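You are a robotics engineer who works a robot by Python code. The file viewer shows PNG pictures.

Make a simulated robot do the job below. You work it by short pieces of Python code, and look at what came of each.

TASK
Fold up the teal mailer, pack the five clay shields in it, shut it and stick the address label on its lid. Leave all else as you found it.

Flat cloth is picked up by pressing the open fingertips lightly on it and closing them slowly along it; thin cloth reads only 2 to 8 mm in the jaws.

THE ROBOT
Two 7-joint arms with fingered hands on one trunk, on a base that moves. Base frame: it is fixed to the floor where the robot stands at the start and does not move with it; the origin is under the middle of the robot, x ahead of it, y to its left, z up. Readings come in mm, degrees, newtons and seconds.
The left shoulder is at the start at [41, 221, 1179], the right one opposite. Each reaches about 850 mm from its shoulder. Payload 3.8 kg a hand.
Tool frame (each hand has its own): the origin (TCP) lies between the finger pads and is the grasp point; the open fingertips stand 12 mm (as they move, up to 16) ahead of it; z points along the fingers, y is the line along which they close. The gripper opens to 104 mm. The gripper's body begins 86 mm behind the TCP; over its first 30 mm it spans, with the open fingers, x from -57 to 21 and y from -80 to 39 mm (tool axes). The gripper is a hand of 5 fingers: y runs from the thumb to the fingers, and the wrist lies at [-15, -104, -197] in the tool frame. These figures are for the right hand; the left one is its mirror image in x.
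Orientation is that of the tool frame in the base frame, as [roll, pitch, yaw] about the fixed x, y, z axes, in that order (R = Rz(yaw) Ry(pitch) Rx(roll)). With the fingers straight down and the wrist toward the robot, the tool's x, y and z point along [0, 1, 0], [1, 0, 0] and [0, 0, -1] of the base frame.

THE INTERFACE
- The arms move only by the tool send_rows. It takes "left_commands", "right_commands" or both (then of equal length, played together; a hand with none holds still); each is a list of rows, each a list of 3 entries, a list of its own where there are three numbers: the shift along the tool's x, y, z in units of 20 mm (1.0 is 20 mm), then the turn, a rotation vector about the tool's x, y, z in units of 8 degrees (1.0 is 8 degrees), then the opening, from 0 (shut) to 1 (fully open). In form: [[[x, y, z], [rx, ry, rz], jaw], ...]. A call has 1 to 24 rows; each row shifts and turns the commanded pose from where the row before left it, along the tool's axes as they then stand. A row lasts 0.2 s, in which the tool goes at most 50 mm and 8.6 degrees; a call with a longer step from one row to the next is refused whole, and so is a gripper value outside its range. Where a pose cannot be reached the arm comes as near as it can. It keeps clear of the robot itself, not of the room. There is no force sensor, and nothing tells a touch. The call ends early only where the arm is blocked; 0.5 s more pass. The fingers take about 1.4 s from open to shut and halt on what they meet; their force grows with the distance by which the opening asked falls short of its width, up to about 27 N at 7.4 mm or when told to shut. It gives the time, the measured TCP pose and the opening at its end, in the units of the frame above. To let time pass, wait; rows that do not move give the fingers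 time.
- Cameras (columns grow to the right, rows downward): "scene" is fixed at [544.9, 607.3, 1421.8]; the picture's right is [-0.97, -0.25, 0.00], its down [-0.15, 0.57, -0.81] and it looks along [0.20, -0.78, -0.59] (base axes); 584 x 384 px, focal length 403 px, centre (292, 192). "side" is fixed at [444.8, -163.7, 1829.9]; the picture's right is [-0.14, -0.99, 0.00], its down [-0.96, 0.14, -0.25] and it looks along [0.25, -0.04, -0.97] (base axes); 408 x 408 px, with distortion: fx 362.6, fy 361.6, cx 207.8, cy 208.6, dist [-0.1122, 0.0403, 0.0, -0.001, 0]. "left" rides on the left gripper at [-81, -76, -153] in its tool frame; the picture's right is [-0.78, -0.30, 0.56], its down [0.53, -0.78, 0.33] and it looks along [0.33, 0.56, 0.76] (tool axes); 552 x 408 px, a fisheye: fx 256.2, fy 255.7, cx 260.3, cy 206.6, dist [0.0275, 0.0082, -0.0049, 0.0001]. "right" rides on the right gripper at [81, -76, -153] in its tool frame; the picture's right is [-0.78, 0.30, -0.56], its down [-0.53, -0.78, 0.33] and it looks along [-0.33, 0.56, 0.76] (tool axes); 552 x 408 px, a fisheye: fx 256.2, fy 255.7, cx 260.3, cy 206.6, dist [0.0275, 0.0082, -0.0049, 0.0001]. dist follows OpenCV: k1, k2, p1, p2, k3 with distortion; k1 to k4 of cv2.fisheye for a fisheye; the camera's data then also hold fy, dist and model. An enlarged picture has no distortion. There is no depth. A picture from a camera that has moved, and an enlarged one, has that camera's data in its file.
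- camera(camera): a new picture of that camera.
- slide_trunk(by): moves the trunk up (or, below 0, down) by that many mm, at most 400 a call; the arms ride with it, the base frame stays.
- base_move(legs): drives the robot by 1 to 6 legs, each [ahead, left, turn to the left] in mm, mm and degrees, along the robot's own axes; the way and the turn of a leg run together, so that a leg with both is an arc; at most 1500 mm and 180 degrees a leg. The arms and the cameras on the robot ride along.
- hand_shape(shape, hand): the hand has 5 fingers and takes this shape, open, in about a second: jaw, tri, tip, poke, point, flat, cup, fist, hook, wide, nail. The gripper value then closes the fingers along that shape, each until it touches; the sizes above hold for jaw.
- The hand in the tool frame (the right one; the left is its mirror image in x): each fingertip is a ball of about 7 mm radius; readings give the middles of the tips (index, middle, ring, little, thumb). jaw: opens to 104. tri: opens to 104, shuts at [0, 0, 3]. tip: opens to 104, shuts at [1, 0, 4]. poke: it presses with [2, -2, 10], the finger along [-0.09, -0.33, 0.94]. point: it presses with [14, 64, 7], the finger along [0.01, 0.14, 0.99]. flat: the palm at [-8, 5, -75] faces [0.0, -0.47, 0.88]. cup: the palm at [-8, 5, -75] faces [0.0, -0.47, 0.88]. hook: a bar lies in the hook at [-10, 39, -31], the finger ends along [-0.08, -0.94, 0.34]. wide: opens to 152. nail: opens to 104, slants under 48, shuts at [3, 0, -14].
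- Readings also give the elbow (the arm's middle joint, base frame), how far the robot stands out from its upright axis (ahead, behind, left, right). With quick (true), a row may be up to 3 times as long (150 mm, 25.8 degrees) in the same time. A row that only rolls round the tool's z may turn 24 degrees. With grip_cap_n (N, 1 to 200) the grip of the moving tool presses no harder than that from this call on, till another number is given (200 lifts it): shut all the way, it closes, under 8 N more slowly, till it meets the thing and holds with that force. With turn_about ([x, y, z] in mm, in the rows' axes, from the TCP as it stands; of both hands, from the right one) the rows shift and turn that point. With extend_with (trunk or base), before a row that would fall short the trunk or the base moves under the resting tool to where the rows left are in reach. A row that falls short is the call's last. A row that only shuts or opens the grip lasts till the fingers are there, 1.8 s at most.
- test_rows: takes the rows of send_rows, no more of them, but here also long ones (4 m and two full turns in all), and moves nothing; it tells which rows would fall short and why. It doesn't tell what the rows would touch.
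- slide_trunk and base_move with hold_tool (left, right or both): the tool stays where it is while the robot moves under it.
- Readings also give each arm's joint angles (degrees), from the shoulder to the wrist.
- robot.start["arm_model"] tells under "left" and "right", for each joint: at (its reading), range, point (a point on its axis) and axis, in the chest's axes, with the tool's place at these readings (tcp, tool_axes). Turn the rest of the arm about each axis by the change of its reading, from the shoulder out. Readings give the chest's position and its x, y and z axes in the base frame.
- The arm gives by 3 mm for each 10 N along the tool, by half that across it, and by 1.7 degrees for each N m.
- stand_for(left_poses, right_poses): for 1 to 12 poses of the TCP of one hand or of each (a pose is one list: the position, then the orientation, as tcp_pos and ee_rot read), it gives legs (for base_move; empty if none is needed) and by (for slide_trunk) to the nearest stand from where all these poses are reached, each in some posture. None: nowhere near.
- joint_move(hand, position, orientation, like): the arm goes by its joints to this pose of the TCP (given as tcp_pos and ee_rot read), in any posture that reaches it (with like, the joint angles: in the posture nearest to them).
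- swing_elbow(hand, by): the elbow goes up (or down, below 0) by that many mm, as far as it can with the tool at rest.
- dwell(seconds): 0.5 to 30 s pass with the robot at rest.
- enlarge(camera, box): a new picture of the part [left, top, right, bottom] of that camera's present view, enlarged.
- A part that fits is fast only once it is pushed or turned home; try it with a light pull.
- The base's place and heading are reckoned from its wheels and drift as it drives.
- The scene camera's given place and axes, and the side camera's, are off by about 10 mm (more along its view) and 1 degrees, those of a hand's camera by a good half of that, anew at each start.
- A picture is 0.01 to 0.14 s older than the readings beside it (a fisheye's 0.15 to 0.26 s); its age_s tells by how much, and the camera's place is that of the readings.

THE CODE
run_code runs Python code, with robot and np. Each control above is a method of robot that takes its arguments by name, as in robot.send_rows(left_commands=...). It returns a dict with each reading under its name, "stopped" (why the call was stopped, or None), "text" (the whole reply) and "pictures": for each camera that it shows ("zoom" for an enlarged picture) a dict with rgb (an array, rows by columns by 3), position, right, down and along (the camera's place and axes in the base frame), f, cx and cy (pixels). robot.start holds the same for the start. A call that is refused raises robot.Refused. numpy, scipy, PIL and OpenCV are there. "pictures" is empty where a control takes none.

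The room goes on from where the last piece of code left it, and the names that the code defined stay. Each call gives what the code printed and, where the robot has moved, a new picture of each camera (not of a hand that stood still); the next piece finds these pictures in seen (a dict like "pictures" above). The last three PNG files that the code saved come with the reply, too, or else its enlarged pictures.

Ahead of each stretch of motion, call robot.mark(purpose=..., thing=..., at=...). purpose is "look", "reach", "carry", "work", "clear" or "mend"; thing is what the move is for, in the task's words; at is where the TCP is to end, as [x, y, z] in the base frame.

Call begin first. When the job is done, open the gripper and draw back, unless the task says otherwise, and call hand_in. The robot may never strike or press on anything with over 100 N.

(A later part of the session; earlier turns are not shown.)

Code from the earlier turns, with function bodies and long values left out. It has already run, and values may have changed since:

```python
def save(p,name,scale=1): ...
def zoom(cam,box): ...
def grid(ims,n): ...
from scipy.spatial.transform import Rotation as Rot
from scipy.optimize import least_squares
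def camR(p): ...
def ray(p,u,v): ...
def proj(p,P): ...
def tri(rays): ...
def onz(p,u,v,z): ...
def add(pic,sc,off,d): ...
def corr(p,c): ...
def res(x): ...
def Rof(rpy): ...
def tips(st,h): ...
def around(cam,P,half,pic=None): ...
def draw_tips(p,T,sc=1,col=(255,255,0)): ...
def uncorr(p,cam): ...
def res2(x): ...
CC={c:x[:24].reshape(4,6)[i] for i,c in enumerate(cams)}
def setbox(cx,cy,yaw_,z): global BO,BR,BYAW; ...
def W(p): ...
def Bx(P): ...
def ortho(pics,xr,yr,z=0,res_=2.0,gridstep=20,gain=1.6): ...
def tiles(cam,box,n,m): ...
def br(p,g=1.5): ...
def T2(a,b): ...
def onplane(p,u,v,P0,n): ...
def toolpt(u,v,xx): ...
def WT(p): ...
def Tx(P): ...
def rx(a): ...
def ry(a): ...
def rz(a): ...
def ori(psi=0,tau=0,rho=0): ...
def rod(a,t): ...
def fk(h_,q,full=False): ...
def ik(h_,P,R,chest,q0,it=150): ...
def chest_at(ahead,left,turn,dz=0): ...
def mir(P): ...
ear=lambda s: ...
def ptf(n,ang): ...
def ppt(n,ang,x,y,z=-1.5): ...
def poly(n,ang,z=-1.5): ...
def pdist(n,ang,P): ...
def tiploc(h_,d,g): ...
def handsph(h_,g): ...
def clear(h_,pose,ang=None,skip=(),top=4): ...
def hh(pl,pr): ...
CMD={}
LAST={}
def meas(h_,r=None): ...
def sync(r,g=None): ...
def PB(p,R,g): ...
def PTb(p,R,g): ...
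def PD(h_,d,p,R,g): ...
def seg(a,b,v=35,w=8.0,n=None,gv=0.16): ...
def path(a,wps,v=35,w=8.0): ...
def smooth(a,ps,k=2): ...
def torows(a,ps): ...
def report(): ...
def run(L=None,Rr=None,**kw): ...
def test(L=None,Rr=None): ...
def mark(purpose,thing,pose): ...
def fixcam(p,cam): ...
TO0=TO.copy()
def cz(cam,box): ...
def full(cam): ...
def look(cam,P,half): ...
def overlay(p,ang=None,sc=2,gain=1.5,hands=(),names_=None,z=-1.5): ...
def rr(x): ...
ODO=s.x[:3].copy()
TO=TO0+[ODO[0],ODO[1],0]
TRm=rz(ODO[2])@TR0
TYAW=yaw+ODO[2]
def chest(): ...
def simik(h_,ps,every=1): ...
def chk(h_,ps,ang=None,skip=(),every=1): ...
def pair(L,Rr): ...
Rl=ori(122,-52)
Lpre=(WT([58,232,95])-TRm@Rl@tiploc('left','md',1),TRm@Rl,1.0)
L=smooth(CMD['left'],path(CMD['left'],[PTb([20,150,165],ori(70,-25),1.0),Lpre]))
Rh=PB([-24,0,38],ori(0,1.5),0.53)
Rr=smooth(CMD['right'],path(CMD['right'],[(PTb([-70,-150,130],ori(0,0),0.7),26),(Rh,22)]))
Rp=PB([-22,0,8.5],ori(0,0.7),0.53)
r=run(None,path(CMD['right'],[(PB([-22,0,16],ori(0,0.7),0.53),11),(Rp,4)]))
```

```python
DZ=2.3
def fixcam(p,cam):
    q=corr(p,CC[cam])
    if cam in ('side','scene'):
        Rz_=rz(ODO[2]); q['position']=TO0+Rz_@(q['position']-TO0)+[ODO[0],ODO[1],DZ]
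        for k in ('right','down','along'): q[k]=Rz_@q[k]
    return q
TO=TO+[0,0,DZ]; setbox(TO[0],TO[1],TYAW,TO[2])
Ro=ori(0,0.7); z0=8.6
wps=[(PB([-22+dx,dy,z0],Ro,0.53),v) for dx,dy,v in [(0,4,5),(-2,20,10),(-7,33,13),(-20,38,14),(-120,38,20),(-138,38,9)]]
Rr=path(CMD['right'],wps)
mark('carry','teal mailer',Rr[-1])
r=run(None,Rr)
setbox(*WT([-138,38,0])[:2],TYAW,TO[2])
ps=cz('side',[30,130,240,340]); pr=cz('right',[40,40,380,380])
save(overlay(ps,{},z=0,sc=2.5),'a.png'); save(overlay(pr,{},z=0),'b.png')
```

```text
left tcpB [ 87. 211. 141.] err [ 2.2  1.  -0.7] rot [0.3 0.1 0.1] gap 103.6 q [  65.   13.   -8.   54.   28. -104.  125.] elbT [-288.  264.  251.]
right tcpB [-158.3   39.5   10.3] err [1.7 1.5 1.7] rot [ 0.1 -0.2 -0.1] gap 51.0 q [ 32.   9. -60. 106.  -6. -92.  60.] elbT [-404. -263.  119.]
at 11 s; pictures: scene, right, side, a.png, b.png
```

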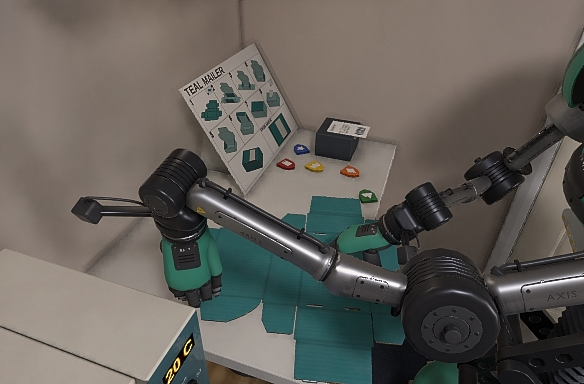

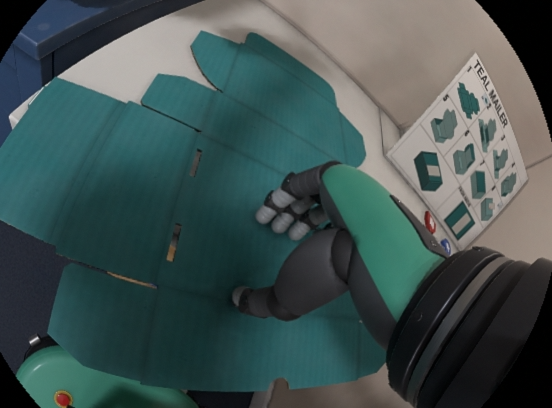

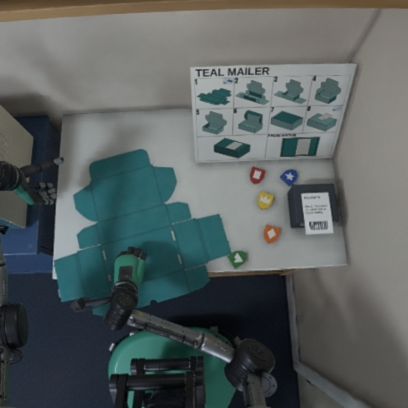

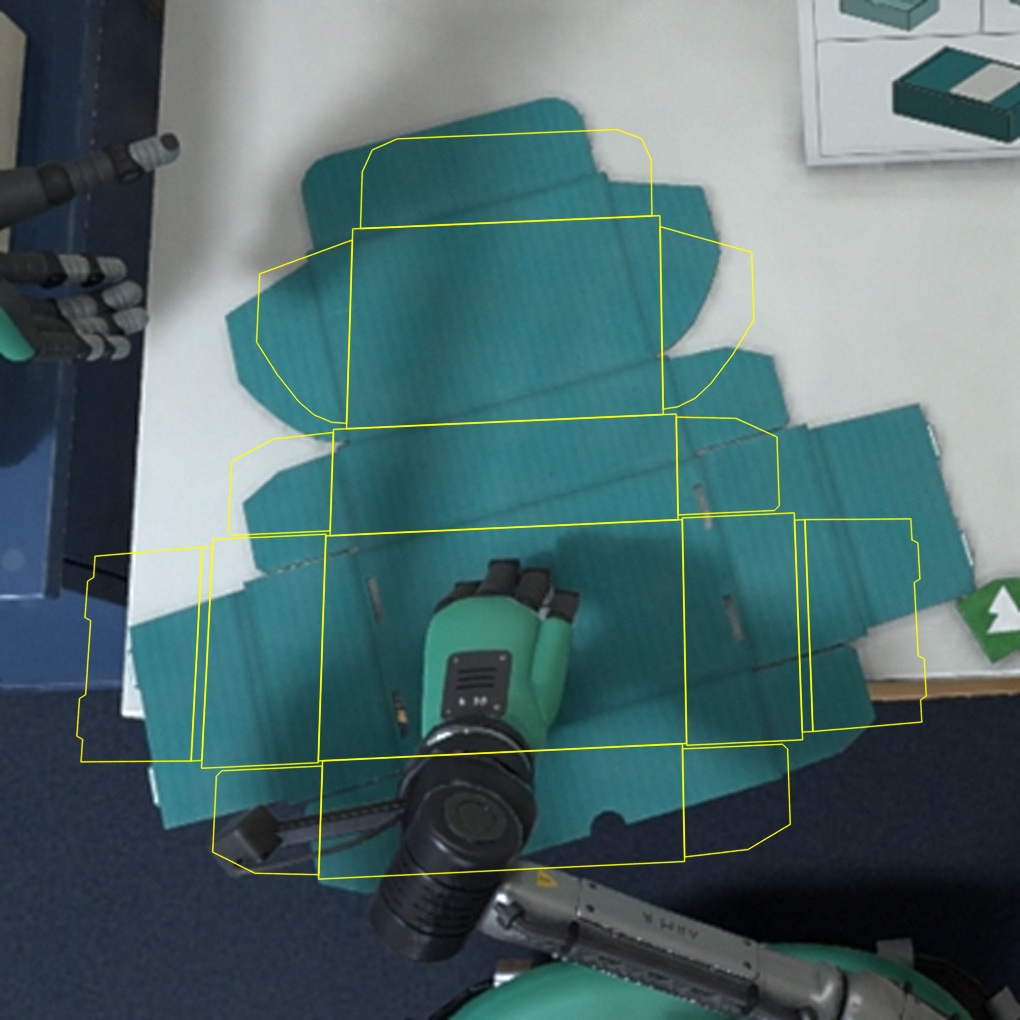

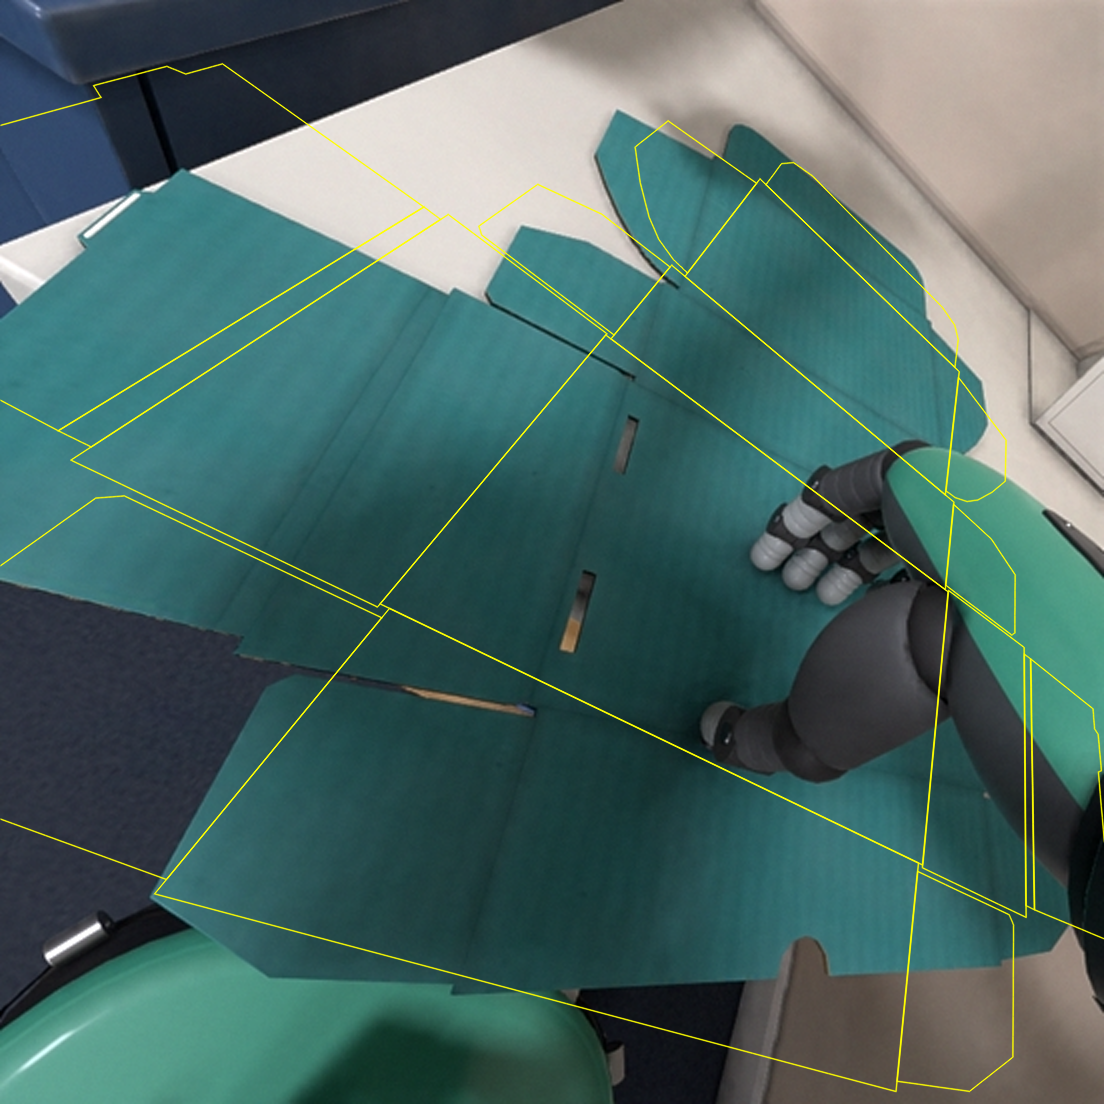

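```python
def fitbox(ob,ang=None,free=(),pose=True,x0=None,tilt=False):
    ang=dict(ang or {}); 
    def f(x):
        a=dict(ang); a.update({k:x[5+i] for i,k in enumerate(free)})
        Rb=rz(x[2])@ry(x[3]); r=[]
        for p,(n,px,py,pz),u,v in ob:
            P=np.array([x[0],x[1],TO[2]+x[4]])+Rb@ppt(n,a,px,py,pz); d=(P-p['position'])@p['along']
            r+=list((proj(p,P)[0]-[u,v])*d/p['f'])
        w=0.01 if pose else 30; wt=0.01 if tilt else 30
        return np.r_[r,w*(x[0]-BO[0]),w*(x[1]-BO[1]),w*(x[2]-BYAW),wt*x[3],wt*x[4],[0.01*(x[5+i]-ang.get(k,0)) for i,k in enumerate(free)]]
    s=least_squares(f,np.r_[BO[0],BO[1],BYAW,0,0,[ang.get(k,0) for k in free]]); x=s.x
    ang.update({k:round(float(x[5+i]),1) for i,k in enumerate(free)})
    print('centre T',Tx([x[0],x[1],TO[2]+x[4]]),'yawT',round(x[2]-TYAW,2),'pitch',round(x[3],1),{k:ang[k] for k in free},'res',np.round(s.fun[:2*len(ob)],1))
    return x,ang
K3=dict(iRF=('iR',-61,-248,0),iRB=('iR',61,-248,0),iLF=('iL',-61,248,0),iLB=('iL',61,248,0),eRF=('eFR',-116,-168,0),eLF=('eFL',-116,168,0),eRB=('eBR',116,-168,0),eLB=('eBL',116,168,0),
 sRF=('base',-35.3,-102,0),sRB=('base',35.3,-102,0),sLF=('base',-35.3,102,0),sLB=('base',35.3,102,0),wL=('wL',237,156,0),wR=('wR',237,-156,0),wL2=('wL',192,156,0),wR2=('wR',192,-156,0),fL=('F',-134,106,0),fR=('F',-134,-106,0),lidL=('lid',264.5,98,0),lidR=('lid',264.5,-98,0))
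def OB(p,sc,**d): return [(p,K3[k],u/sc,v/sc) for k,(u,v) in d.items()]
ob=OB(ps,2.5,iRB=(919,404),iLB=(130,627),iLF=(165,829),wL=(226,316),wR=(702,186),eRF=(875,718),eRB=(772,356),eLB=(243,502),sRF=(733,617),sRB=(702,507),sLB=(375,600))+OB(pr,2,sLB=(627,445),sLF=(578,611),wL=(618,109),eLB=(522,226),iLB=(184,168),eLF=(150,895),fL=(453,994))
x,_=fitbox(ob); setbox(x[0],x[1],x[2],TO[2])
print(Bx(tips(LAST['r'],'right')),LAST['r']['right_fingertips'])
def orthoT(pics,xr,yr,**k):
    global BO,BR,BYAW
    s=(BO,BR,BYAW); setbox(TO[0],TO[1],TYAW,TO[2]); o=ortho(pics,xr,yr,**k); BO,BR,BYAW=s; return o
save(orthoT([look('side',WT([-130,-250,0]),35)],(-200,-60),(-340,-180),z=5,res_=5,gridstep=10,gain=1.3),'a.png')
save(overlay(look('scene',WT([-100,-200,0]),50),{},z=0),'b.png')
```

```text
centre T [-121.7    7.6   -0. ] yawT 13.46 pitch 0.0 {} res [ 0.5 -0.5 -0.8 -0.9 -0.1 -1.  -0.5 -0.5  1.6  0.2  0.4  0.   0.1 -0.2 -0.1  0.3 -0.   0.5  0.7 -0.2  0.6 -0.5  0.9 -1.   1.4 -0.2 -0.6 -1.6  0.  -1.4 -1.
 -0.9 -0.6  1.6  0.4  1.9]
[[  4.2  37.3   6.3]
 [  0.5  21.6   7.4]
 [ -5.4   6.6  11. ]
 [ -7.6  -9.9  24. ]
 [-60.3  47.    6.6]] [[5.4, 31.9, 4.5], [-10.7, 32.0, 3.4], [-26.7, 29.9, -0.3], [-43.2, 31.8, -13.3], [-0.2, -33.0, 3.2]]
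at 11 s; pictures: a.png, b.png
```

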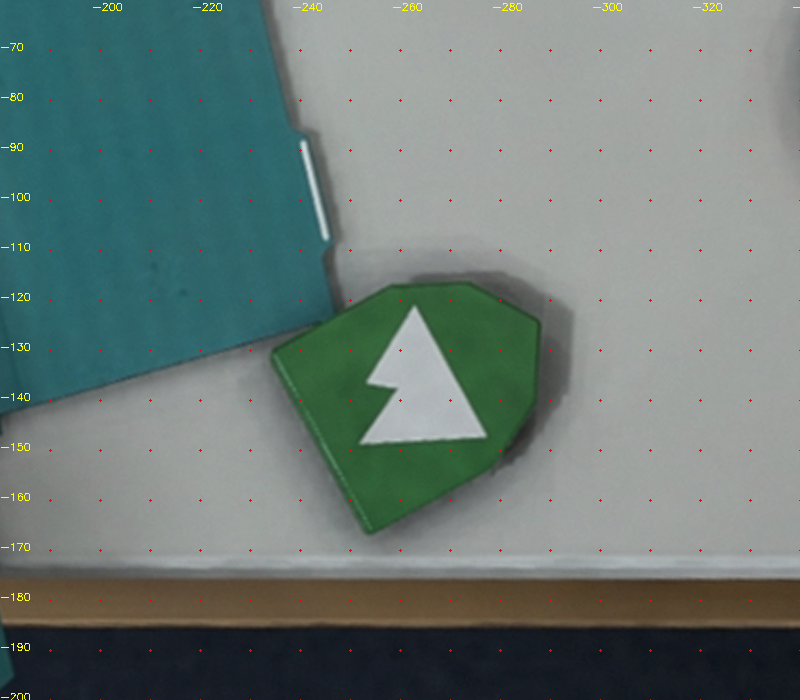

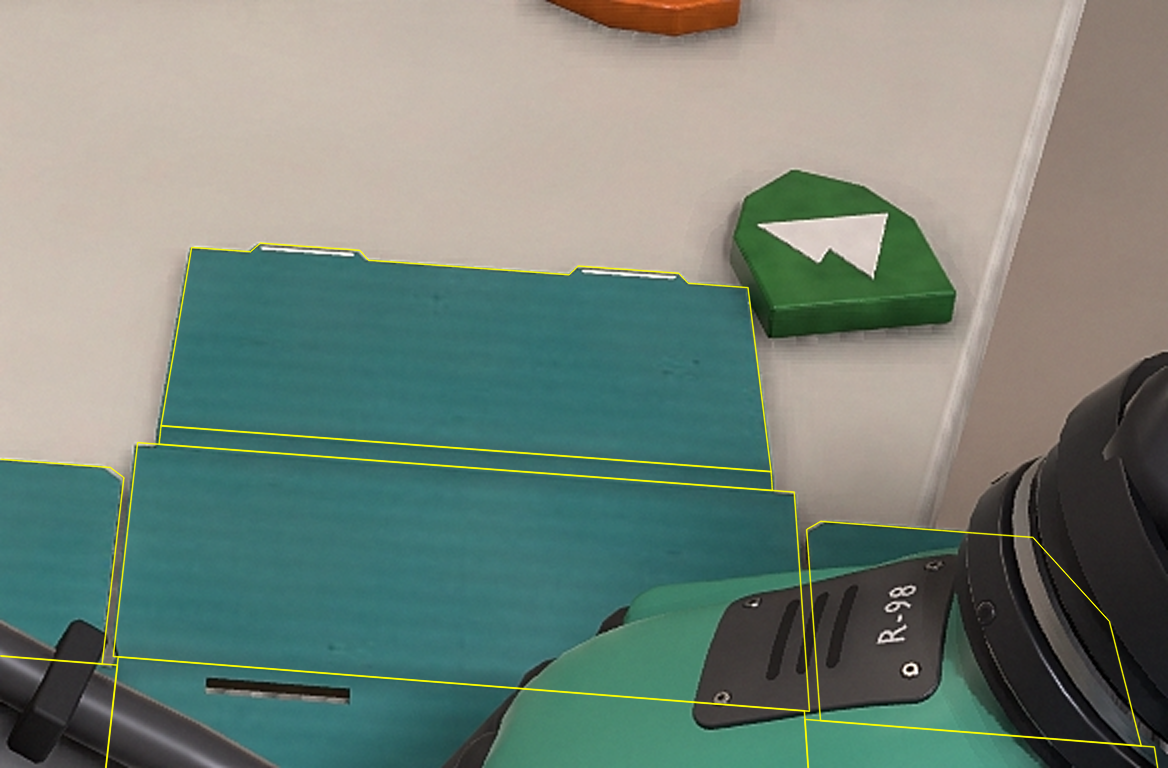

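```python
def rotabout(pose,P0,axis,deg):
    Rr_=rod(np.array(axis,float),np.radians(deg)); return (P0+Rr_@(pose[0]-P0),Rr_@pose[1],pose[2])
EDGE=WT([-172,0,-3]); AX=-TRm[:,1]
Rflat=CMD['right']
Rr=[rotabout(Rflat,EDGE,AX,a) for a in (1.5,4,7,10,13,15,16)]
print(Tx(Rr[-1][0])); test(None,Rr)
mark('work','teal mailer',Rr[-1])
r=run(None,Rr)
print(Tx(tips(r,'right')))
```

```text
[-163.7   38.    11.5]
right 7 every row is in reach
right fingertips at the last pose, as now bent (base frame): [[587.0, 34.0, 820.0], [585.0, 17.0, 820.0], [580.0, 1.0, 823.0], [577.0, -15.0, 836.0], [524.0, 33.0, 802.0]]
left tcpB [250.3 150.1 140.4] err [ 2.5  1.3 -1.3] rot [0.3 0.  0.1] gap 103.6 q [  65.   13.   -8.   54.   28. -104.  125.] elbT [-288.  264.  251.]
right tcpB [-33.9  39.6  12.5] err [-0.1  0.3  1.1] rot [ 0.3  0.2 -0.2] gap 55.7 q [ 30.  14. -68. 110. -23. -87.  69.] elbT [-424. -282.  115.]
[[-129.2   44.3   18.3]
 [-129.8   27.    18.2]
 [-131.1   10.7   22.2]
 [-132.1   -3.5   34.6]
 [-196.2   37.9   -0.5]]
at 13 s; pictures: scene, right, side
```

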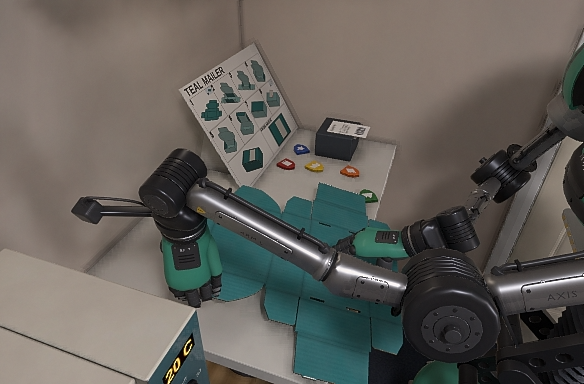

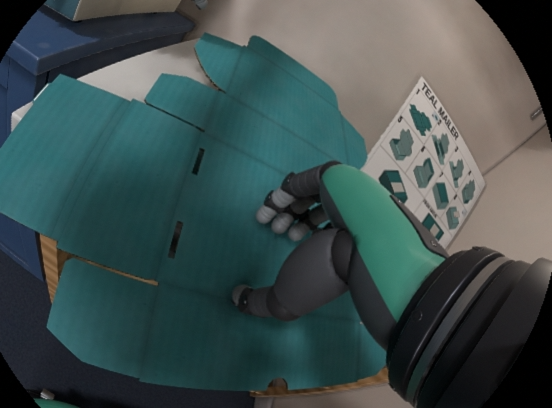

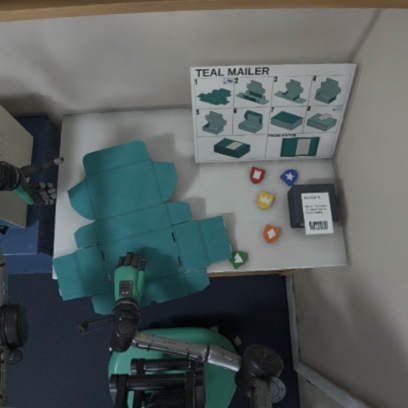

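```python
ps=cz('side',[30,120,240,330]); pl=cz('left',[220,130,480,390]); pr=cz('right',[100,10,330,240])
sv=(BO.copy(),BR.copy(),BYAW)
Rs=rod(AX,np.radians(16)); BO=EDGE+Rs@(BO-EDGE); BR=Rs@BR
save(overlay(ps,{},z=0,sc=2.5,hands=('left',)),'a.png'); save(overlay(pl,{},z=0),'b.png'); save(overlay(pr,{},z=0),'c.png')
print(Tx(W([237,156,0])),Tx(W([192,156,0])))
BO,BR,BYAW=sv
print(Tx(tips(LAST['r'],'left')))
```

```text
[ 62.2 214.5  67.3] [ 20.2 204.   55.2]
[[ 73.2 243.7  93.5]
 [ 59.9 233.9  91.8]
 [ 44.1 228.5  92.7]
 [ 23.7 231.2 107.6]
 [107.9 179.9 185.6]]
at 13 s; pictures: a.png, b.png, c.png
```

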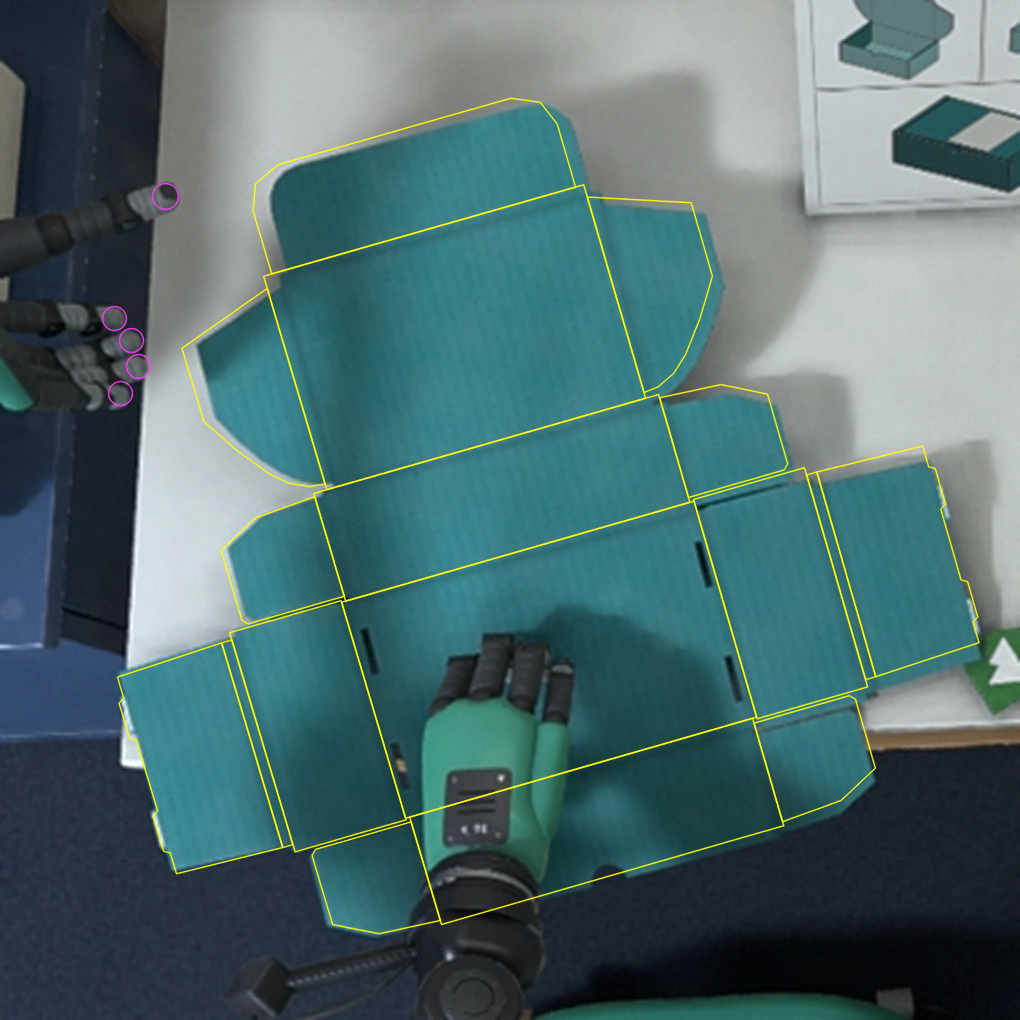

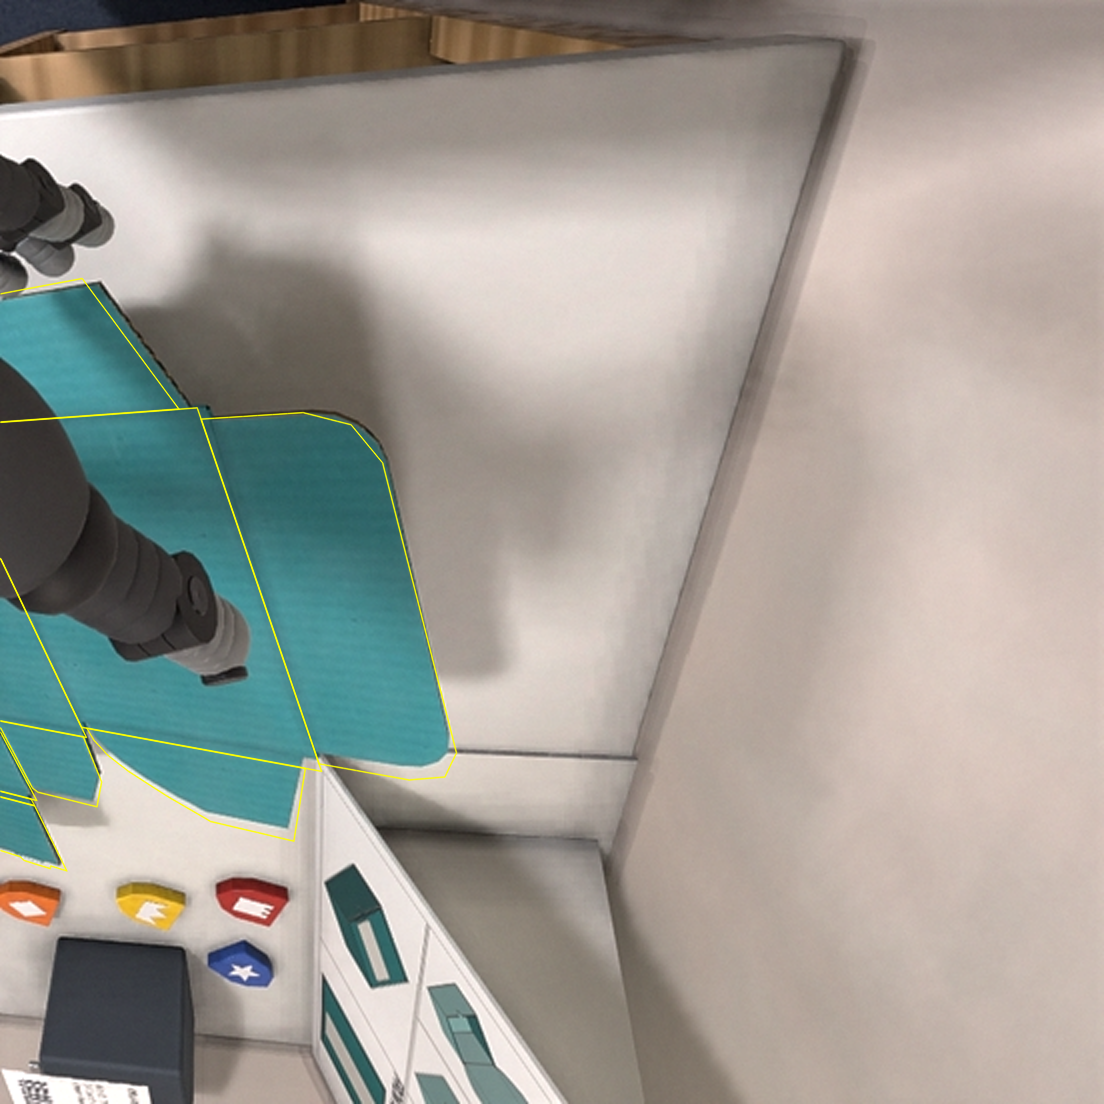

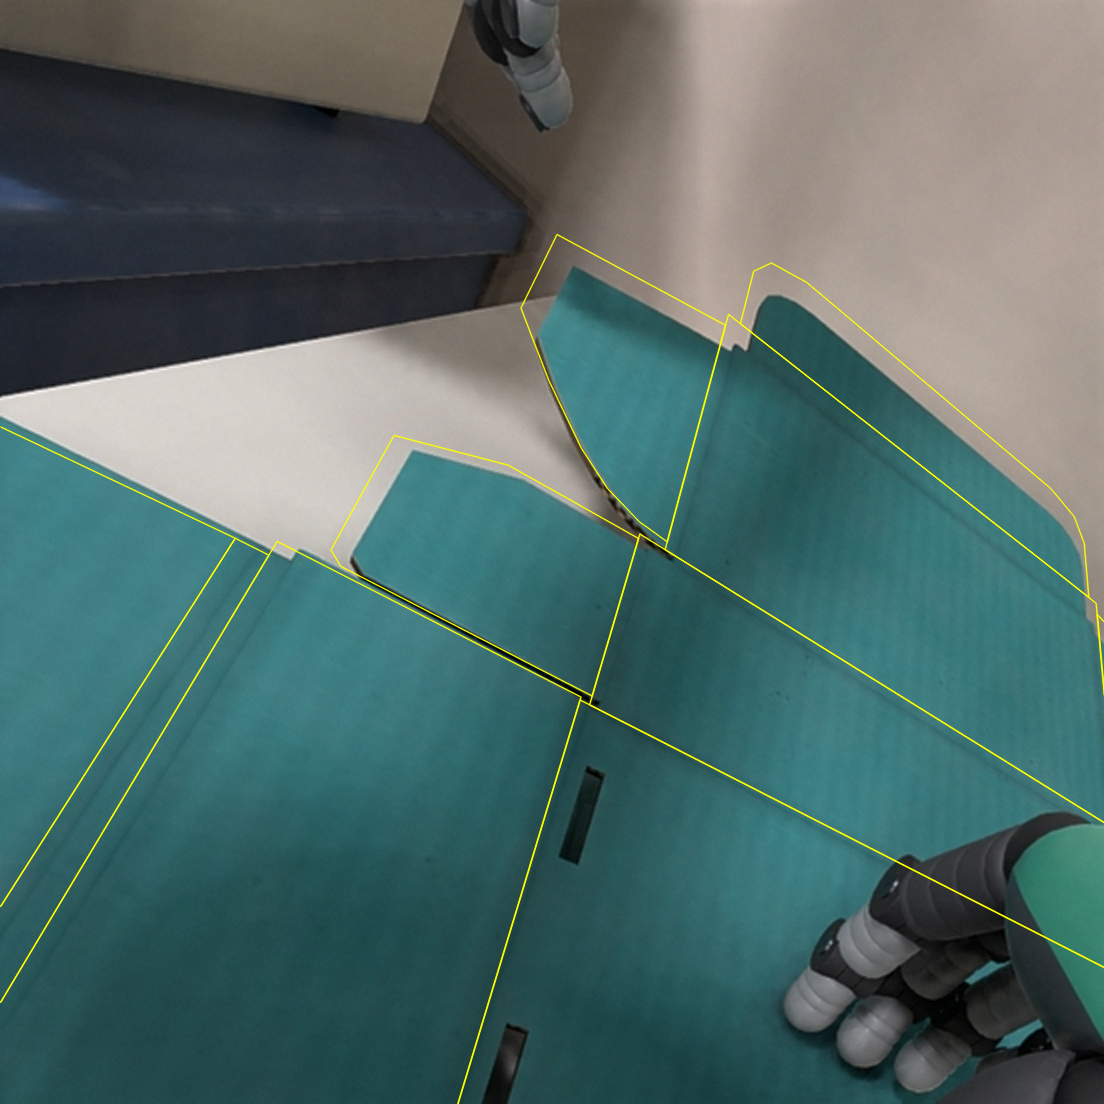

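```python
def T3(*a):
    P,e=tri([ray(*o) for o in a]); print('T',Tx(P),'B',Bx(P),'err',np.round(e,1)); return P
Pw=T3((ps,198/2.5,346/2.5),(pl,101/2,282/2),(pr,573/2,266/2))
# pose of the tilted blank, with droop
ob=OB(ps,2.5,iRB=(926,461),iLB=(119,676),iLF=(174,870),wL=(198,346),wR=(706,213),eRF=(876,781),eRB=(774,405),eLB=(225,549),sRF=(733,679),sRB=(703,564),sLB=(369,651))+OB(pr,2,sLB=(582,815),wL=(573,266),eLB=(413,450))+OB(pl,2,wL=(101,282),wR=(293,827))
def f(x):
    Rs=rod(AX,np.radians(x[3])); a=dict(B=x[4],lid=x[4]*.5,oL=x[4]*.3,oR=x[4]*.3); r=[]
    for p,(n,px,py,pz),u,v in ob:
        P=EDGE+Rs@(np.array([x[0],x[1],TO[2]])+rz(x[2])@ppt(n,a,px,py,pz)-EDGE); r+=list((proj(p,P)[0]-[u,v])*((P-p['position'])@p['along'])/p['f'])
    return r
s=least_squares(f,[BO[0],BO[1],BYAW,16,0]); print(Tx([*s.x[:2],TO[2]]),s.x[2]-TYAW,s.x[3:],np.abs(s.fun).max())
setbox(s.x[0],s.x[1],s.x[2],TO[2])
def hdist(h_,pose,ang,pans,parts=None):
    S,N=handsph(h_,pose[2])
    if parts: S=S[[any(n.startswith(q) for q in parts) for n in N]]
    Pb=Bx(pose[0]+S[:,:3]@pose[1].T)
    return min((pdist(n,ang,Pb)-S[:,3]).min() for n in pans)
def touch(h_,pose,dirB,ang,pans,parts=None,back=40,gap=0):
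    d=BR@np.array(dirB,float); p=pose[0]-d*back
    for i in range(40):
        e=hdist(h_,(p,pose[1],pose[2]),ang,pans,parts)-gap
        if e<0.1: break
        p=p+d*e
        if (p-pose[0])@d>60: print('no touch'); break
    return (p,pose[1],pose[2])
def slerp(Ra,Rb,s): return Ra@Rot.from_rotvec(Rot.from_matrix(Ra.T@Rb).as_rotvec()*s).as_matrix()
Ra=ori(108,-58); Rb=ori(25,0,-68)
def lidpose(th,g=None,gap=0):
    s=np.clip((th-15)/97,0,1); R=slerp(Ra,Rb,s); a={'B':th}; n=ptf('lid',a)[0][:,2]
    g=g or 1-0.4*np.clip((th-40)/50,0,1)
    return touch('left',PD('left','md',ppt('wL',a,222,131,-12),R,g),n,a,['wL','lid'],('ix','md','rg','lt'),back=25,gap=gap)
Rhold=PD('right','md',[5,-5,3.5],ori(25,-2),0.53)
for th in (10,20,35,50,65,80,95,112,120):
    p=lidpose(th); print(th,np.round(Bx(p[0]+p[1]@tiploc('left','md',p[2]))),clear('left',p,{'B':th},top=4),hh(p,Rhold),clear('right',Rhold,{'B':th},skip=('base','table','F'),top=1),'wr',np.round(Tx(p[0]+p[1]@[15,-104,-197])))
```

```text
T [ 66.7 208.5  61.1] B [230.  151.5  61.1] err [1.6 1.6 1.6]
[-124.6    6.7    0. ] 12.134256825157973 [15.5 -1.5] 3.353555583155584
10 [226. 131. -10.] [(-13.5, 'table', 'md2'), (-7.9, 'wL', 'lt1'), (32.9, 'oven', 'cam'), (34.7, 'lid', 'lt2')] (196.9, 'lt0', 'ix0') [(39.6, 'B', 'rg1')] wr [ 23. 253. 235.]
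20 [225. 131.  18.] [(-8.1, 'wL', 'lt1'), (14.2, 'table', 'md2'), (34.8, 'lid', 'rg2'), (41.7, 'oven', 'cam')] (194.1, 'lt1', 'ix0') [(39.6, 'B', 'rg1')] wr [  8. 246. 262.]
35 [214. 131.  58.] [(-9.3, 'wL', 'lt2'), (35.5, 'lid', 'rg2'), (41.3, 'tk', 'th2'), (51.0, 'table', 'rg2')] (187.1, 'lt1', 'ix0') [(39.6, 'B', 'rg1')] wr [-42. 227. 292.]
50 [194. 131.  94.] [(-9.2, 'wL', 'lt2'), (33.8, 'tk', 'th2'), (34.0, 'lid', 'th2'), (56.7, 'eBL', 'lt1')] (176.5, 'th2', 'palm') [(39.6, 'B', 'rg1')] wr [-101.  214.  307.]
65 [165. 131. 124.] [(-8.8, 'wL', 'lt2'), (25.1, 'lid', 'th2'), (25.2, 'tk', 'th2'), (61.3, 'eBL', 'lt1')] (149.7, 'th2', 'palm') [(39.5, 'B', 'rg1')] wr [-161.  207.  307.]
80 [129. 131. 145.] [(-5.1, 'wL', 'lt2'), (17.4, 'lid', 'th2'), (18.3, 'tk', 'th2'), (65.6, 'eBL', 'lt2')] (124.9, 'th2', 'palm') [(36.9, 'B', 'rg1')] wr [-221.  204.  294.]
95 [ 89. 131. 156.] [(-0.1, 'wL', 'lt2'), (13.1, 'lid', 'th2'), (14.8, 'tk', 'th2'), (69.1, 'eBL', 'lt2')] (104.9, 'th2', 'palm') [(25.2, 'B', 'rg0')] wr [-278.  204.  269.]
112 [ 36. 131. 153.] [(0.1, 'wL', 'lt2'), (21.9, 'lid', 'th2'), (22.8, 'tk', 'th2'), (71.4, 'eBL', 'lt2')] (87.2, 'th2', 'cam') [(3.8, 'lid', 'palm')] wr [-344.  206.  225.]
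120 [ 16. 131. 148.] [(0.0, 'wL', 'lt2'), (14.6, 'lid', 'th2'), (14.7, 'tk', 'th2'), (74.3, 'eBL', 'lt2')] (71.5, 'th2', 'cam') [(-11.7, 'lid', 'palm')] wr [-363.  202.  220.]
at 13 s; pictures: none, as the robot has not moved
```

```python
def lidpose(th,g=None,gap=0):
    s=0.25+0.75*np.clip((th-25)/87,0,1); R=slerp(Ra,Rb,s); a={'B':th}; n=ptf('lid',a)[0][:,2]
    g=g or 1-0.35*np.clip((th-40)/50,0,1)
    return touch('left',PD('left','md',ppt('wL',a,232,128,-12),R,g),n,a,['wL','lid'],('ix','md','rg','lt'),back=50,gap=gap)
Ra=ori(104,-60)
cands={'a':PD('right','md',[0,25,3.5],ori(12,-1),0.53),'b':PD('right','th',[8,45,3.5],ori(10,30),0.0),'c':PD('right','th',[12,45,3.5],ori(20,35),0.0)}
for k,c in cands.items():
    print(k,[(th,clear('right',c,{'B':th},skip=('base','table','F'),top=1),hh(lidpose(th),c)) for th in (112,120,126)]); simik('right',[c])
for th in (12,20,35,50,65,80,95,112,120):
    p=lidpose(th); a={'B':th}; Rw,tw=ptf('wL',a)
    print(th,[np.round((Bx(p[0]+p[1]@tiploc('left',d,p[2]))-tw)@Rw) for d in ('ix','md','rg','lt')],clear('left',p,a,top=3),'wr',np.round(Tx(p[0]+p[1]@[15,-104,-197])))
```

```text
a [(112, [(13.3, 'lid', 'palm')], (50.8, 'th1', 'cam')), (120, [(-2.9, 'lid', 'palm')], (30.1, 'th1', 'cam')), (126, [(-13.9, 'lid', 'palm')], (15.0, 'th1', 'cam'))]
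0 [ 40.  22. -64. 111.  16. -78.  45.] 0 0 elb [-382. -325.  149.] wr [-252.  -28.  207.]
b [(112, [(-0.4, 'B', 'md0')], (68.5, 'th2', 'palm')), (120, [(-9.8, 'lid', 'md0')], (67.3, 'th2', 'palm')), (126, [(-13.6, 'lid', 'palm')], (55.6, 'th1', 'cam'))]
0 [ 31.  23. -68. 108. -25. -53.  65.] 0 0 elb [-424. -332.  126.] wr [-291.  -31.  129.]
c [(112, [(-2.5, 'lid', 'rg0')], (72.8, 'th2', 'palm')), (120, [(-11.1, 'lid', 'rg0')], (75.3, 'th2', 'palm')), (126, [(-13.6, 'lid', 'palm')], (76.1, 'th2', 'palm'))]
0 [ 32.  29. -68. 107. -26. -38.  66.] 0 0 elb [-423. -358.  138.] wr [-278.  -63.  112.]
12 [array([248., 131., -51.]), array([232., 128., -54.]), array([215., 130., -55.]), array([197., 143., -44.])] [(-26.1, 'table', 'rg2'), (0.1, 'wL', 'lt0'), (39.3, 'lid', 'th2')] wr [-27. 236. 209.]
20 [array([249., 131., -61.]), array([232., 128., -62.]), array([215., 130., -60.]), array([198., 143., -47.])] [(-10.3, 'table', 'rg2'), (-1.9, 'wL', 'lt0'), (30.2, 'lid', 'th2')] wr [-24. 237. 226.]
35 [array([249., 130., -63.]), array([232., 128., -62.]), array([215., 131., -58.]), array([202., 145., -43.])] [(-3.7, 'wL', 'lt0'), (26.5, 'lid', 'th2'), (26.9, 'tk', 'th2')] wr [-51. 229. 262.]
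50 [array([249., 128., -65.]), array([232., 128., -62.]), array([216., 132., -57.]), array([205., 147., -41.])] [(-0.1, 'wL', 'lt0'), (18.9, 'lid', 'th2'), (19.1, 'tk', 'th2')] wr [-98. 220. 282.]
65 [array([248., 127., -58.]), array([232., 128., -53.]), array([217., 134., -47.]), array([208., 149., -32.])] [(0.1, 'wL', 'lt1'), (18.0, 'lid', 'th2'), (18.2, 'tk', 'th2')] wr [-156.  213.  294.]
80 [array([248., 126., -50.]), array([232., 128., -44.]), array([218., 135., -37.]), array([211., 152., -23.])] [(0.1, 'wL', 'lt1'), (18.1, 'lid', 'th2'), (18.2, 'tk', 'th2')] wr [-220.  208.  291.]
95 [array([247., 124., -45.]), array([232., 128., -39.]), array([219., 136., -31.]), array([214., 154., -17.])] [(0.1, 'wL', 'lt1'), (18.3, 'lid', 'th2'), (18.3, 'tk', 'th2')] wr [-281.  204.  273.]
112 [array([246., 123., -42.]), array([232., 128., -34.]), array([220., 137., -25.]), array([217., 156., -13.])] [(0.1, 'wL', 'lt2'), (23.1, 'tk', 'th2'), (23.5, 'lid', 'th2')] wr [-346.  202.  235.]
120 [array([245., 123., -45.]), array([232., 128., -35.]), array([222., 137., -25.]), array([220., 156., -13.])] [(0.0, 'wL', 'lt2'), (15.6, 'tk', 'th2'), (19.2, 'lid', 'th2')] wr [-367.  197.  230.]
at 13 s; pictures: none, as the robot has not moved
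```

```python
def lidpose(th,gap=0):
    phi=np.interp(th,[12,40,112,125],[20,42,95,102]); sl=np.interp(th,[20,55],[60,72]); R=ry(-phi)@ori(93,-sl); a={'B':th}; n=ptf('lid',a)[0][:,2]
    g=1-0.3*np.clip((th-40)/50,0,1)
    return touch('left',PD('left','md',ppt('wL',a,226,131,-12),R,g),n,a,['wL','lid'],('ix','md','rg','lt'),back=25,gap=gap)
Rhold=PD('right','md',[10,25,3.5],ori(10,-1),1.0)
for th in (12,16,20,35,50,65,80,95,112,120):
    p=lidpose(th); a={'B':th}; Rw,tw=ptf('wL',a)
    print(th,[np.round((Bx(p[0]+p[1]@tiploc('left',d,p[2]))-tw)@Rw) for d in ('md','rg','lt')],clear('left',p,a,top=3),'wr',np.round(Tx(p[0]+p[1]@[15,-104,-197])),hh(p,Rhold)[0],clear('right',Rhold,a,skip=('base','table','F'),top=1))
simik('left',[lidpose(t) for t in (14,25,35,50,65,80,95,112,120)])
```

```text
12 [array([226., 131., -35.]), array([209., 134., -36.]), array([191., 148., -27.])] [(-10.2, 'table', 'rg2'), (0.1, 'wL', 'lt1'), (38.1, 'lid', 'ix2')] wr [-36. 254. 222.] 186.0 [(44.4, 'B', 'rg2')]
16 [array([226., 131., -36.]), array([209., 134., -37.]), array([192., 148., -27.])] [(-0.8, 'table', 'rg2'), (0.1, 'wL', 'lt1'), (38.9, 'lid', 'ix2')] wr [-48. 252. 227.] 184.8 [(44.4, 'B', 'rg2')]
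20 [array([226., 131., -37.]), array([209., 134., -37.]), array([192., 148., -27.])] [(-0.2, 'wL', 'lt1'), (9.2, 'table', 'rg2'), (39.4, 'lid', 'ix2')] wr [-60. 249. 232.] 182.8 [(44.4, 'B', 'rg2')]
35 [array([226., 131., -34.]), array([209., 134., -34.]), array([192., 150., -24.])] [(0.1, 'wL', 'lt1'), (37.6, 'lid', 'md2'), (46.4, 'tk', 'ix2')] wr [-113.  260.  240.] 172.4 [(44.4, 'B', 'rg2')]
50 [array([226., 131., -31.]), array([209., 134., -30.]), array([193., 150., -21.])] [(0.0, 'wL', 'lt1'), (35.6, 'lid', 'md2'), (45.5, 'tk', 'ix2')] wr [-162.  271.  235.] 154.9 [(44.4, 'B', 'rg2')]
65 [array([226., 131., -31.]), array([209., 134., -29.]), array([194., 150., -20.])] [(0.1, 'wL', 'lt1'), (35.8, 'lid', 'md2'), (46.3, 'tk', 'ix2')] wr [-208.  269.  224.] 133.8 [(44.4, 'B', 'rg2')]
80 [array([226., 131., -33.]), array([209., 134., -30.]), array([195., 150., -20.])] [(0.1, 'wL', 'lt1'), (36.9, 'lid', 'md2'), (47.8, 'tk', 'ix2')] wr [-254.  261.  204.] 113.0 [(41.7, 'B', 'rg1')]
95 [array([226., 131., -34.]), array([210., 134., -30.]), array([196., 149., -20.])] [(0.0, 'wL', 'lt1'), (37.7, 'lid', 'rg2'), (40.1, 'tk', 'th2')] wr [-296.  253.  175.] 93.5 [(35.1, 'B', 'rg1')]
112 [array([226., 131., -37.]), array([210., 134., -32.]), array([197., 149., -21.])] [(0.0, 'wL', 'lt1'), (33.0, 'lid', 'th2'), (34.4, 'tk', 'th2')] wr [-339.  243.  130.] 64.6 [(17.4, 'B', 'md0')]
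120 [array([226., 131., -37.]), array([210., 134., -31.]), array([198., 149., -19.])] [(-1.2, 'wL', 'lt1'), (30.7, 'lid', 'th2'), (31.9, 'tk', 'th2')] wr [-358.  239.  110.] 46.1 [(7.9, 'lid', 'md0')]
0 [ 41.  18. -13.  74.  37. -77. 108.] 0 0 elb [-364.  283.  162.] wr [-42. 253. 225.]
1 [ 35.  21. -12.  86.  37. -73. 109.] 0 0 elb [-391.  298.  147.] wr [-78. 253. 236.]
2 [ 28.  22.  -8.  96.  39. -68. 107.] 0 0 elb [-421.  306.  133.] wr [-113.  260.  240.]
3 [ 17.  23.  -3. 107.  43. -60.  99.] 0 0 elb [-467.  314.  117.] wr [-162.  271.  236.]
4 [  7.  22.   0. 117.  44. -50.  92.] 0 0 elb [-513.  313.  106.] wr [-209.  269.  224.]
5 [ -3.  22.   2. 124.  44. -38.  84.] 0 0 elb [-564.  310.  103.] wr [-254.  261.  204.]
6 [-14.  24.   1. 128.  48. -21.  73.] 0 0 elb [-613.  321.  115.] wr [-297.  252.  175.]
7 [-24.  37.  -6. 128.  54.   7.  63.] 0 0 elb [-640.  375.  157.] wr [-340.  243.  130.]
8 [-26.  43. -10. 128.  54.  18.  60.] 0 0 elb [-641.  396.  175.] wr [-359.  239.  110.]
at 13 s; pictures: none, as the robot has not moved
```

```python
Ru=ry(-18)@ori(93,-62)
u1=PD('left','md',[222,184,48],Ru,1); u2=PD('left','md',[222,176,14],Ru,1); u3=PD('left','md',[222,160,9.5],Ru,1); u4=PD('left','md',[222,133,9.5],Ru,1)
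L=path(CMD['left'],[(u1,18),(u2,16),(u3,12),(u4,10)])
sv=(BO.copy(),BR.copy(),BYAW); Rs=rod(AX,np.radians(15.5)); BO=EDGE+Rs@(BO-EDGE); BR=Rs@BR
chk('left',L,{'B':-1.5,'lid':-.7}); BO,BR,BYAW=sv
test(L); print([np.round(Tx(p[0]+p[1]@[15,-104,-197])) for p in L])
```

```text
0 [266. 151.  61.] [(25.5, 'wL', 'md2'), (44.6, 'oven', 'palm'), (76.6, 'table', 'md2')]
1 [256. 153.  53.] [(20.3, 'wL', 'md2'), (36.1, 'oven', 'wrist'), (64.1, 'table', 'rg2')]
2 [246. 155.  46.] [(18.2, 'wL', 'md2'), (23.4, 'oven', 'wrist'), (51.7, 'table', 'rg2')]
3 [237. 157.  39.] [(7.7, 'oven', 'wrist'), (19.3, 'wL', 'md2'), (39.9, 'table', 'rg2')]
4 [234. 155.  28.] [(7.1, 'oven', 'wrist'), (22.5, 'wL', 'md2'), (28.6, 'table', 'rg2')]
5 [231. 153.  17.] [(3.4, 'oven', 'wrist'), (17.2, 'table', 'rg2'), (28.3, 'wL', 'ix2')]
6 [228. 150.   6.] [(-0.7, 'oven', 'wrist'), (5.9, 'table', 'rg2'), (36.0, 'wL', 'ix2')]
7 [227. 143.   3.] [(3.6, 'table', 'rg2'), (5.7, 'oven', 'wrist'), (34.8, 'wL', 'lt2')]
8 [226. 135.   0.] [(1.4, 'table', 'rg2'), (12.7, 'oven', 'wrist'), (29.7, 'wL', 'lt1')]
9 [226. 126.  -0.] [(1.4, 'table', 'rg2'), (21.3, 'oven', 'wrist'), (22.8, 'wL', 'lt1')]
10 [226. 117.  -1.] [(1.4, 'table', 'rg2'), (16.1, 'wL', 'lt1'), (29.9, 'oven', 'wrist')]
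11 [226. 108.  -1.] [(1.4, 'table', 'rg2'), (9.6, 'wL', 'lt0'), (38.6, 'oven', 'wrist')]
left 12 every row is in reach
left fingertips at the last pose, as now bent (base frame): [[812.0, 158.0, 820.0], [797.0, 155.0, 813.0], [780.0, 156.0, 809.0], [760.0, 168.0, 815.0], [784.0, 100.0, 917.0]]
[array([  4., 287., 328.]), array([-15., 296., 310.]), array([-32., 305., 292.]), array([-48., 315., 272.]), array([-47., 312., 260.]), array([-47., 309., 249.]), array([-46., 307., 238.]), array([-45., 299., 235.]), array([-43., 291., 233.]), array([-41., 282., 233.]), array([-39., 274., 233.]), array([-37., 265., 233.])]
at 13 s; pictures: scene, side
```

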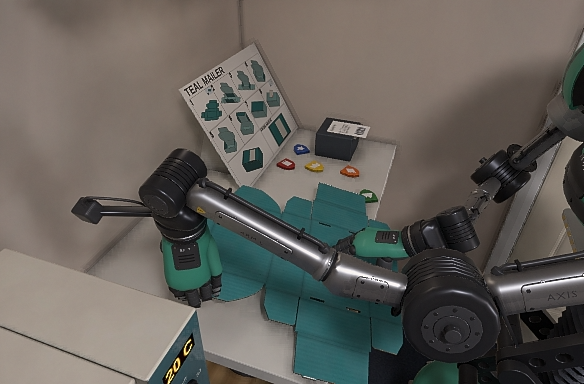

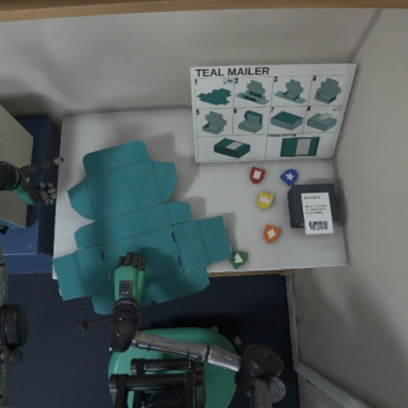

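```python
u1=PD('left','md',[226,174,52],ry(-8)@ori(97,-48),1); u2=PD('left','md',[224,166,22],ry(-13)@ori(95,-49),1); u3=PD('left','md',[223,152,11],ry(-16)@ori(94,-54),1); u4=PD('left','md',[222,132,10],ry(-18)@ori(93,-60),1)
L=path(CMD['left'],[(u1,16),(u2,16),(u3,10),(u4,8)])
sv=(BO.copy(),BR.copy(),BYAW); Rs=rod(AX,np.radians(15.5)); BO=EDGE+Rs@(BO-EDGE); BR=Rs@BR
chk('left',L,{'B':-1.5,'lid':-.7}); BO,BR,BYAW=sv
print([np.round(Tx(p[0]+p[1]@[15,-104,-197])) for p in L])
ok=min(clear('left',p,None,skip=('table',))[0][0] for p in L); print(ok)
if ok>25:
    mark('reach','teal mailer',L[-1]); r=run(L)
```

```text
0 [268. 144.  55.] [(21.5, 'wL', 'md2'), (52.1, 'oven', 'palm'), (73.2, 'lid', 'md2')]
1 [261. 140.  43.] [(12.1, 'wL', 'md2'), (54.0, 'oven', 'cam'), (61.3, 'table', 'md2')]
2 [253. 136.  30.] [(8.9, 'wL', 'md2'), (47.7, 'table', 'rg2'), (59.2, 'oven', 'cam')]
3 [245. 132.  17.] [(14.0, 'wL', 'rg2'), (31.9, 'table', 'rg2'), (56.4, 'lid', 'th2')]
4 [238. 129.   4.] [(16.2, 'table', 'rg2'), (17.5, 'wL', 'lt2'), (43.5, 'lid', 'th2')]
5 [234. 125.   0.] [(10.0, 'table', 'rg2'), (15.8, 'wL', 'lt1'), (41.6, 'lid', 'th2')]
6 [231. 120.  -3.] [(4.0, 'table', 'rg2'), (15.2, 'wL', 'lt1'), (39.6, 'lid', 'th2')]
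7 [228. 112.  -3.] [(2.9, 'table', 'rg2'), (10.9, 'wL', 'lt1'), (42.4, 'lid', 'th2')]
8 [226. 105.  -2.] [(2.0, 'table', 'rg2'), (6.9, 'wL', 'lt0'), (39.9, 'eBL', 'lt0')]
[array([ 19., 271., 331.]), array([ 13., 262., 318.]), array([  8., 254., 304.]), array([ -3., 250., 286.]), array([-13., 246., 269.]), array([-21., 249., 259.]), array([-28., 251., 249.]), array([-32., 253., 243.]), array([-36., 255., 237.])]
48.4
left tcpB [219.9 108.5  63.9] err [ 2.6  1.6 -0.4] rot [0.3 0.2 0. ] gap 103.6 q [ 43.  14.  -9.  73.  34. -83. 107.] elbT [-354.  271.  163.]
right tcpB [-31.8  39.3  12.6] err [-0.1  0.4  1.2] rot [ 0.3  0.3 -0.2] gap 55.7 q [ 30.  14. -68. 110. -23. -86.  69.] elbT [-424. -282.  115.]
at 15 s; pictures: scene, left, side
```

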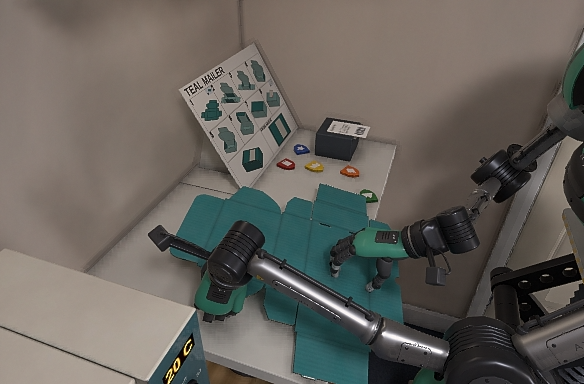

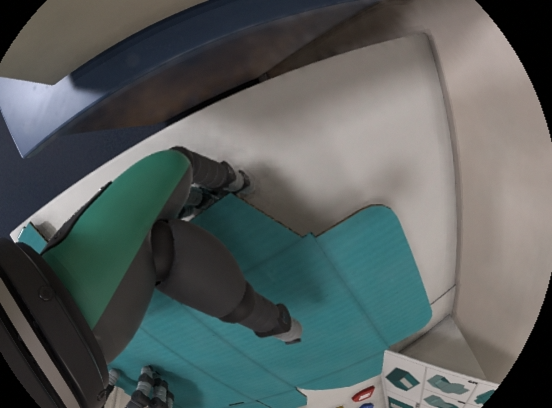

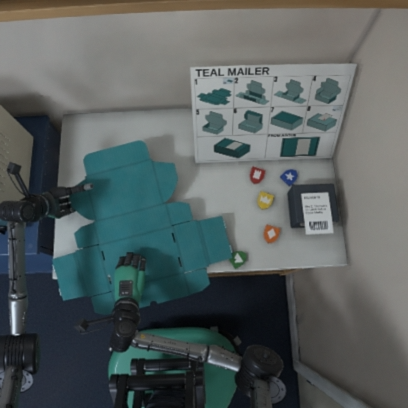

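```python
c=CMD['right']
h1=(c[0]+[0,0,9],c[1],0.6)
h2=PD('right','md',[8,25,32],ori(8,4),1.0)
Rhold=PD('right','md',[10,25,3.5],ori(10,-1),1.0)
h3=PD('right','md',[10,25,12],ori(10,-1),1.0)
Rr=path(c,[(h1,5),(h2,10),(h3,7),(Rhold,4.5)])
print(len(Rr)); test(None,Rr)
mark('reach','teal mailer',Rhold); r=run(None,Rr)
print(Bx(tips(r,'right')))
ps=cz('side',[30,120,240,330]); pr=cz('right',[60,10,330,280]); pc=cz('scene',[170,170,410,328])
save(overlay(ps,{'B':15},z=0,sc=2.5),'a.png'); save(overlay(pr,{'B':15},z=0),'b.png'); save(overlay(pc,{'B':15},z=0),'c.png')
```

```text
10
right 10 every row is in reach
right fingertips at the last pose, as now bent (base frame): [[570.0, 31.0, 807.0], [574.0, 15.0, 807.0], [579.0, 0.0, 811.0], [586.0, -14.0, 823.0], [503.0, 5.0, 810.0]]
left tcpB [220.  108.4  64. ] err [ 2.7  1.5 -0.3] rot [ 0.3  0.2 -0.1] gap 103.7 q [ 43.  14.  -9.  73.  34. -83. 107.] elbT [-354.  271.  163.]
right tcpB [-48.6  26.7  11.7] err [1.1 1.  2.9] rot [ 0.1 -0.5 -0. ] gap 98.1 q [ 35.  21. -61. 114.  11. -81.  45.] elbT [-400. -323.  136.]
[[   3.9   42.1    7.6]
 [  10.5   26.2    8.2]
 [  14.1    9.7   11.9]
 [  15.7   -6.1   30. ]
 [-107.3   15.7   10.1]]
at 18 s; pictures: scene, right, side, a.png, b.png, c.png
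```

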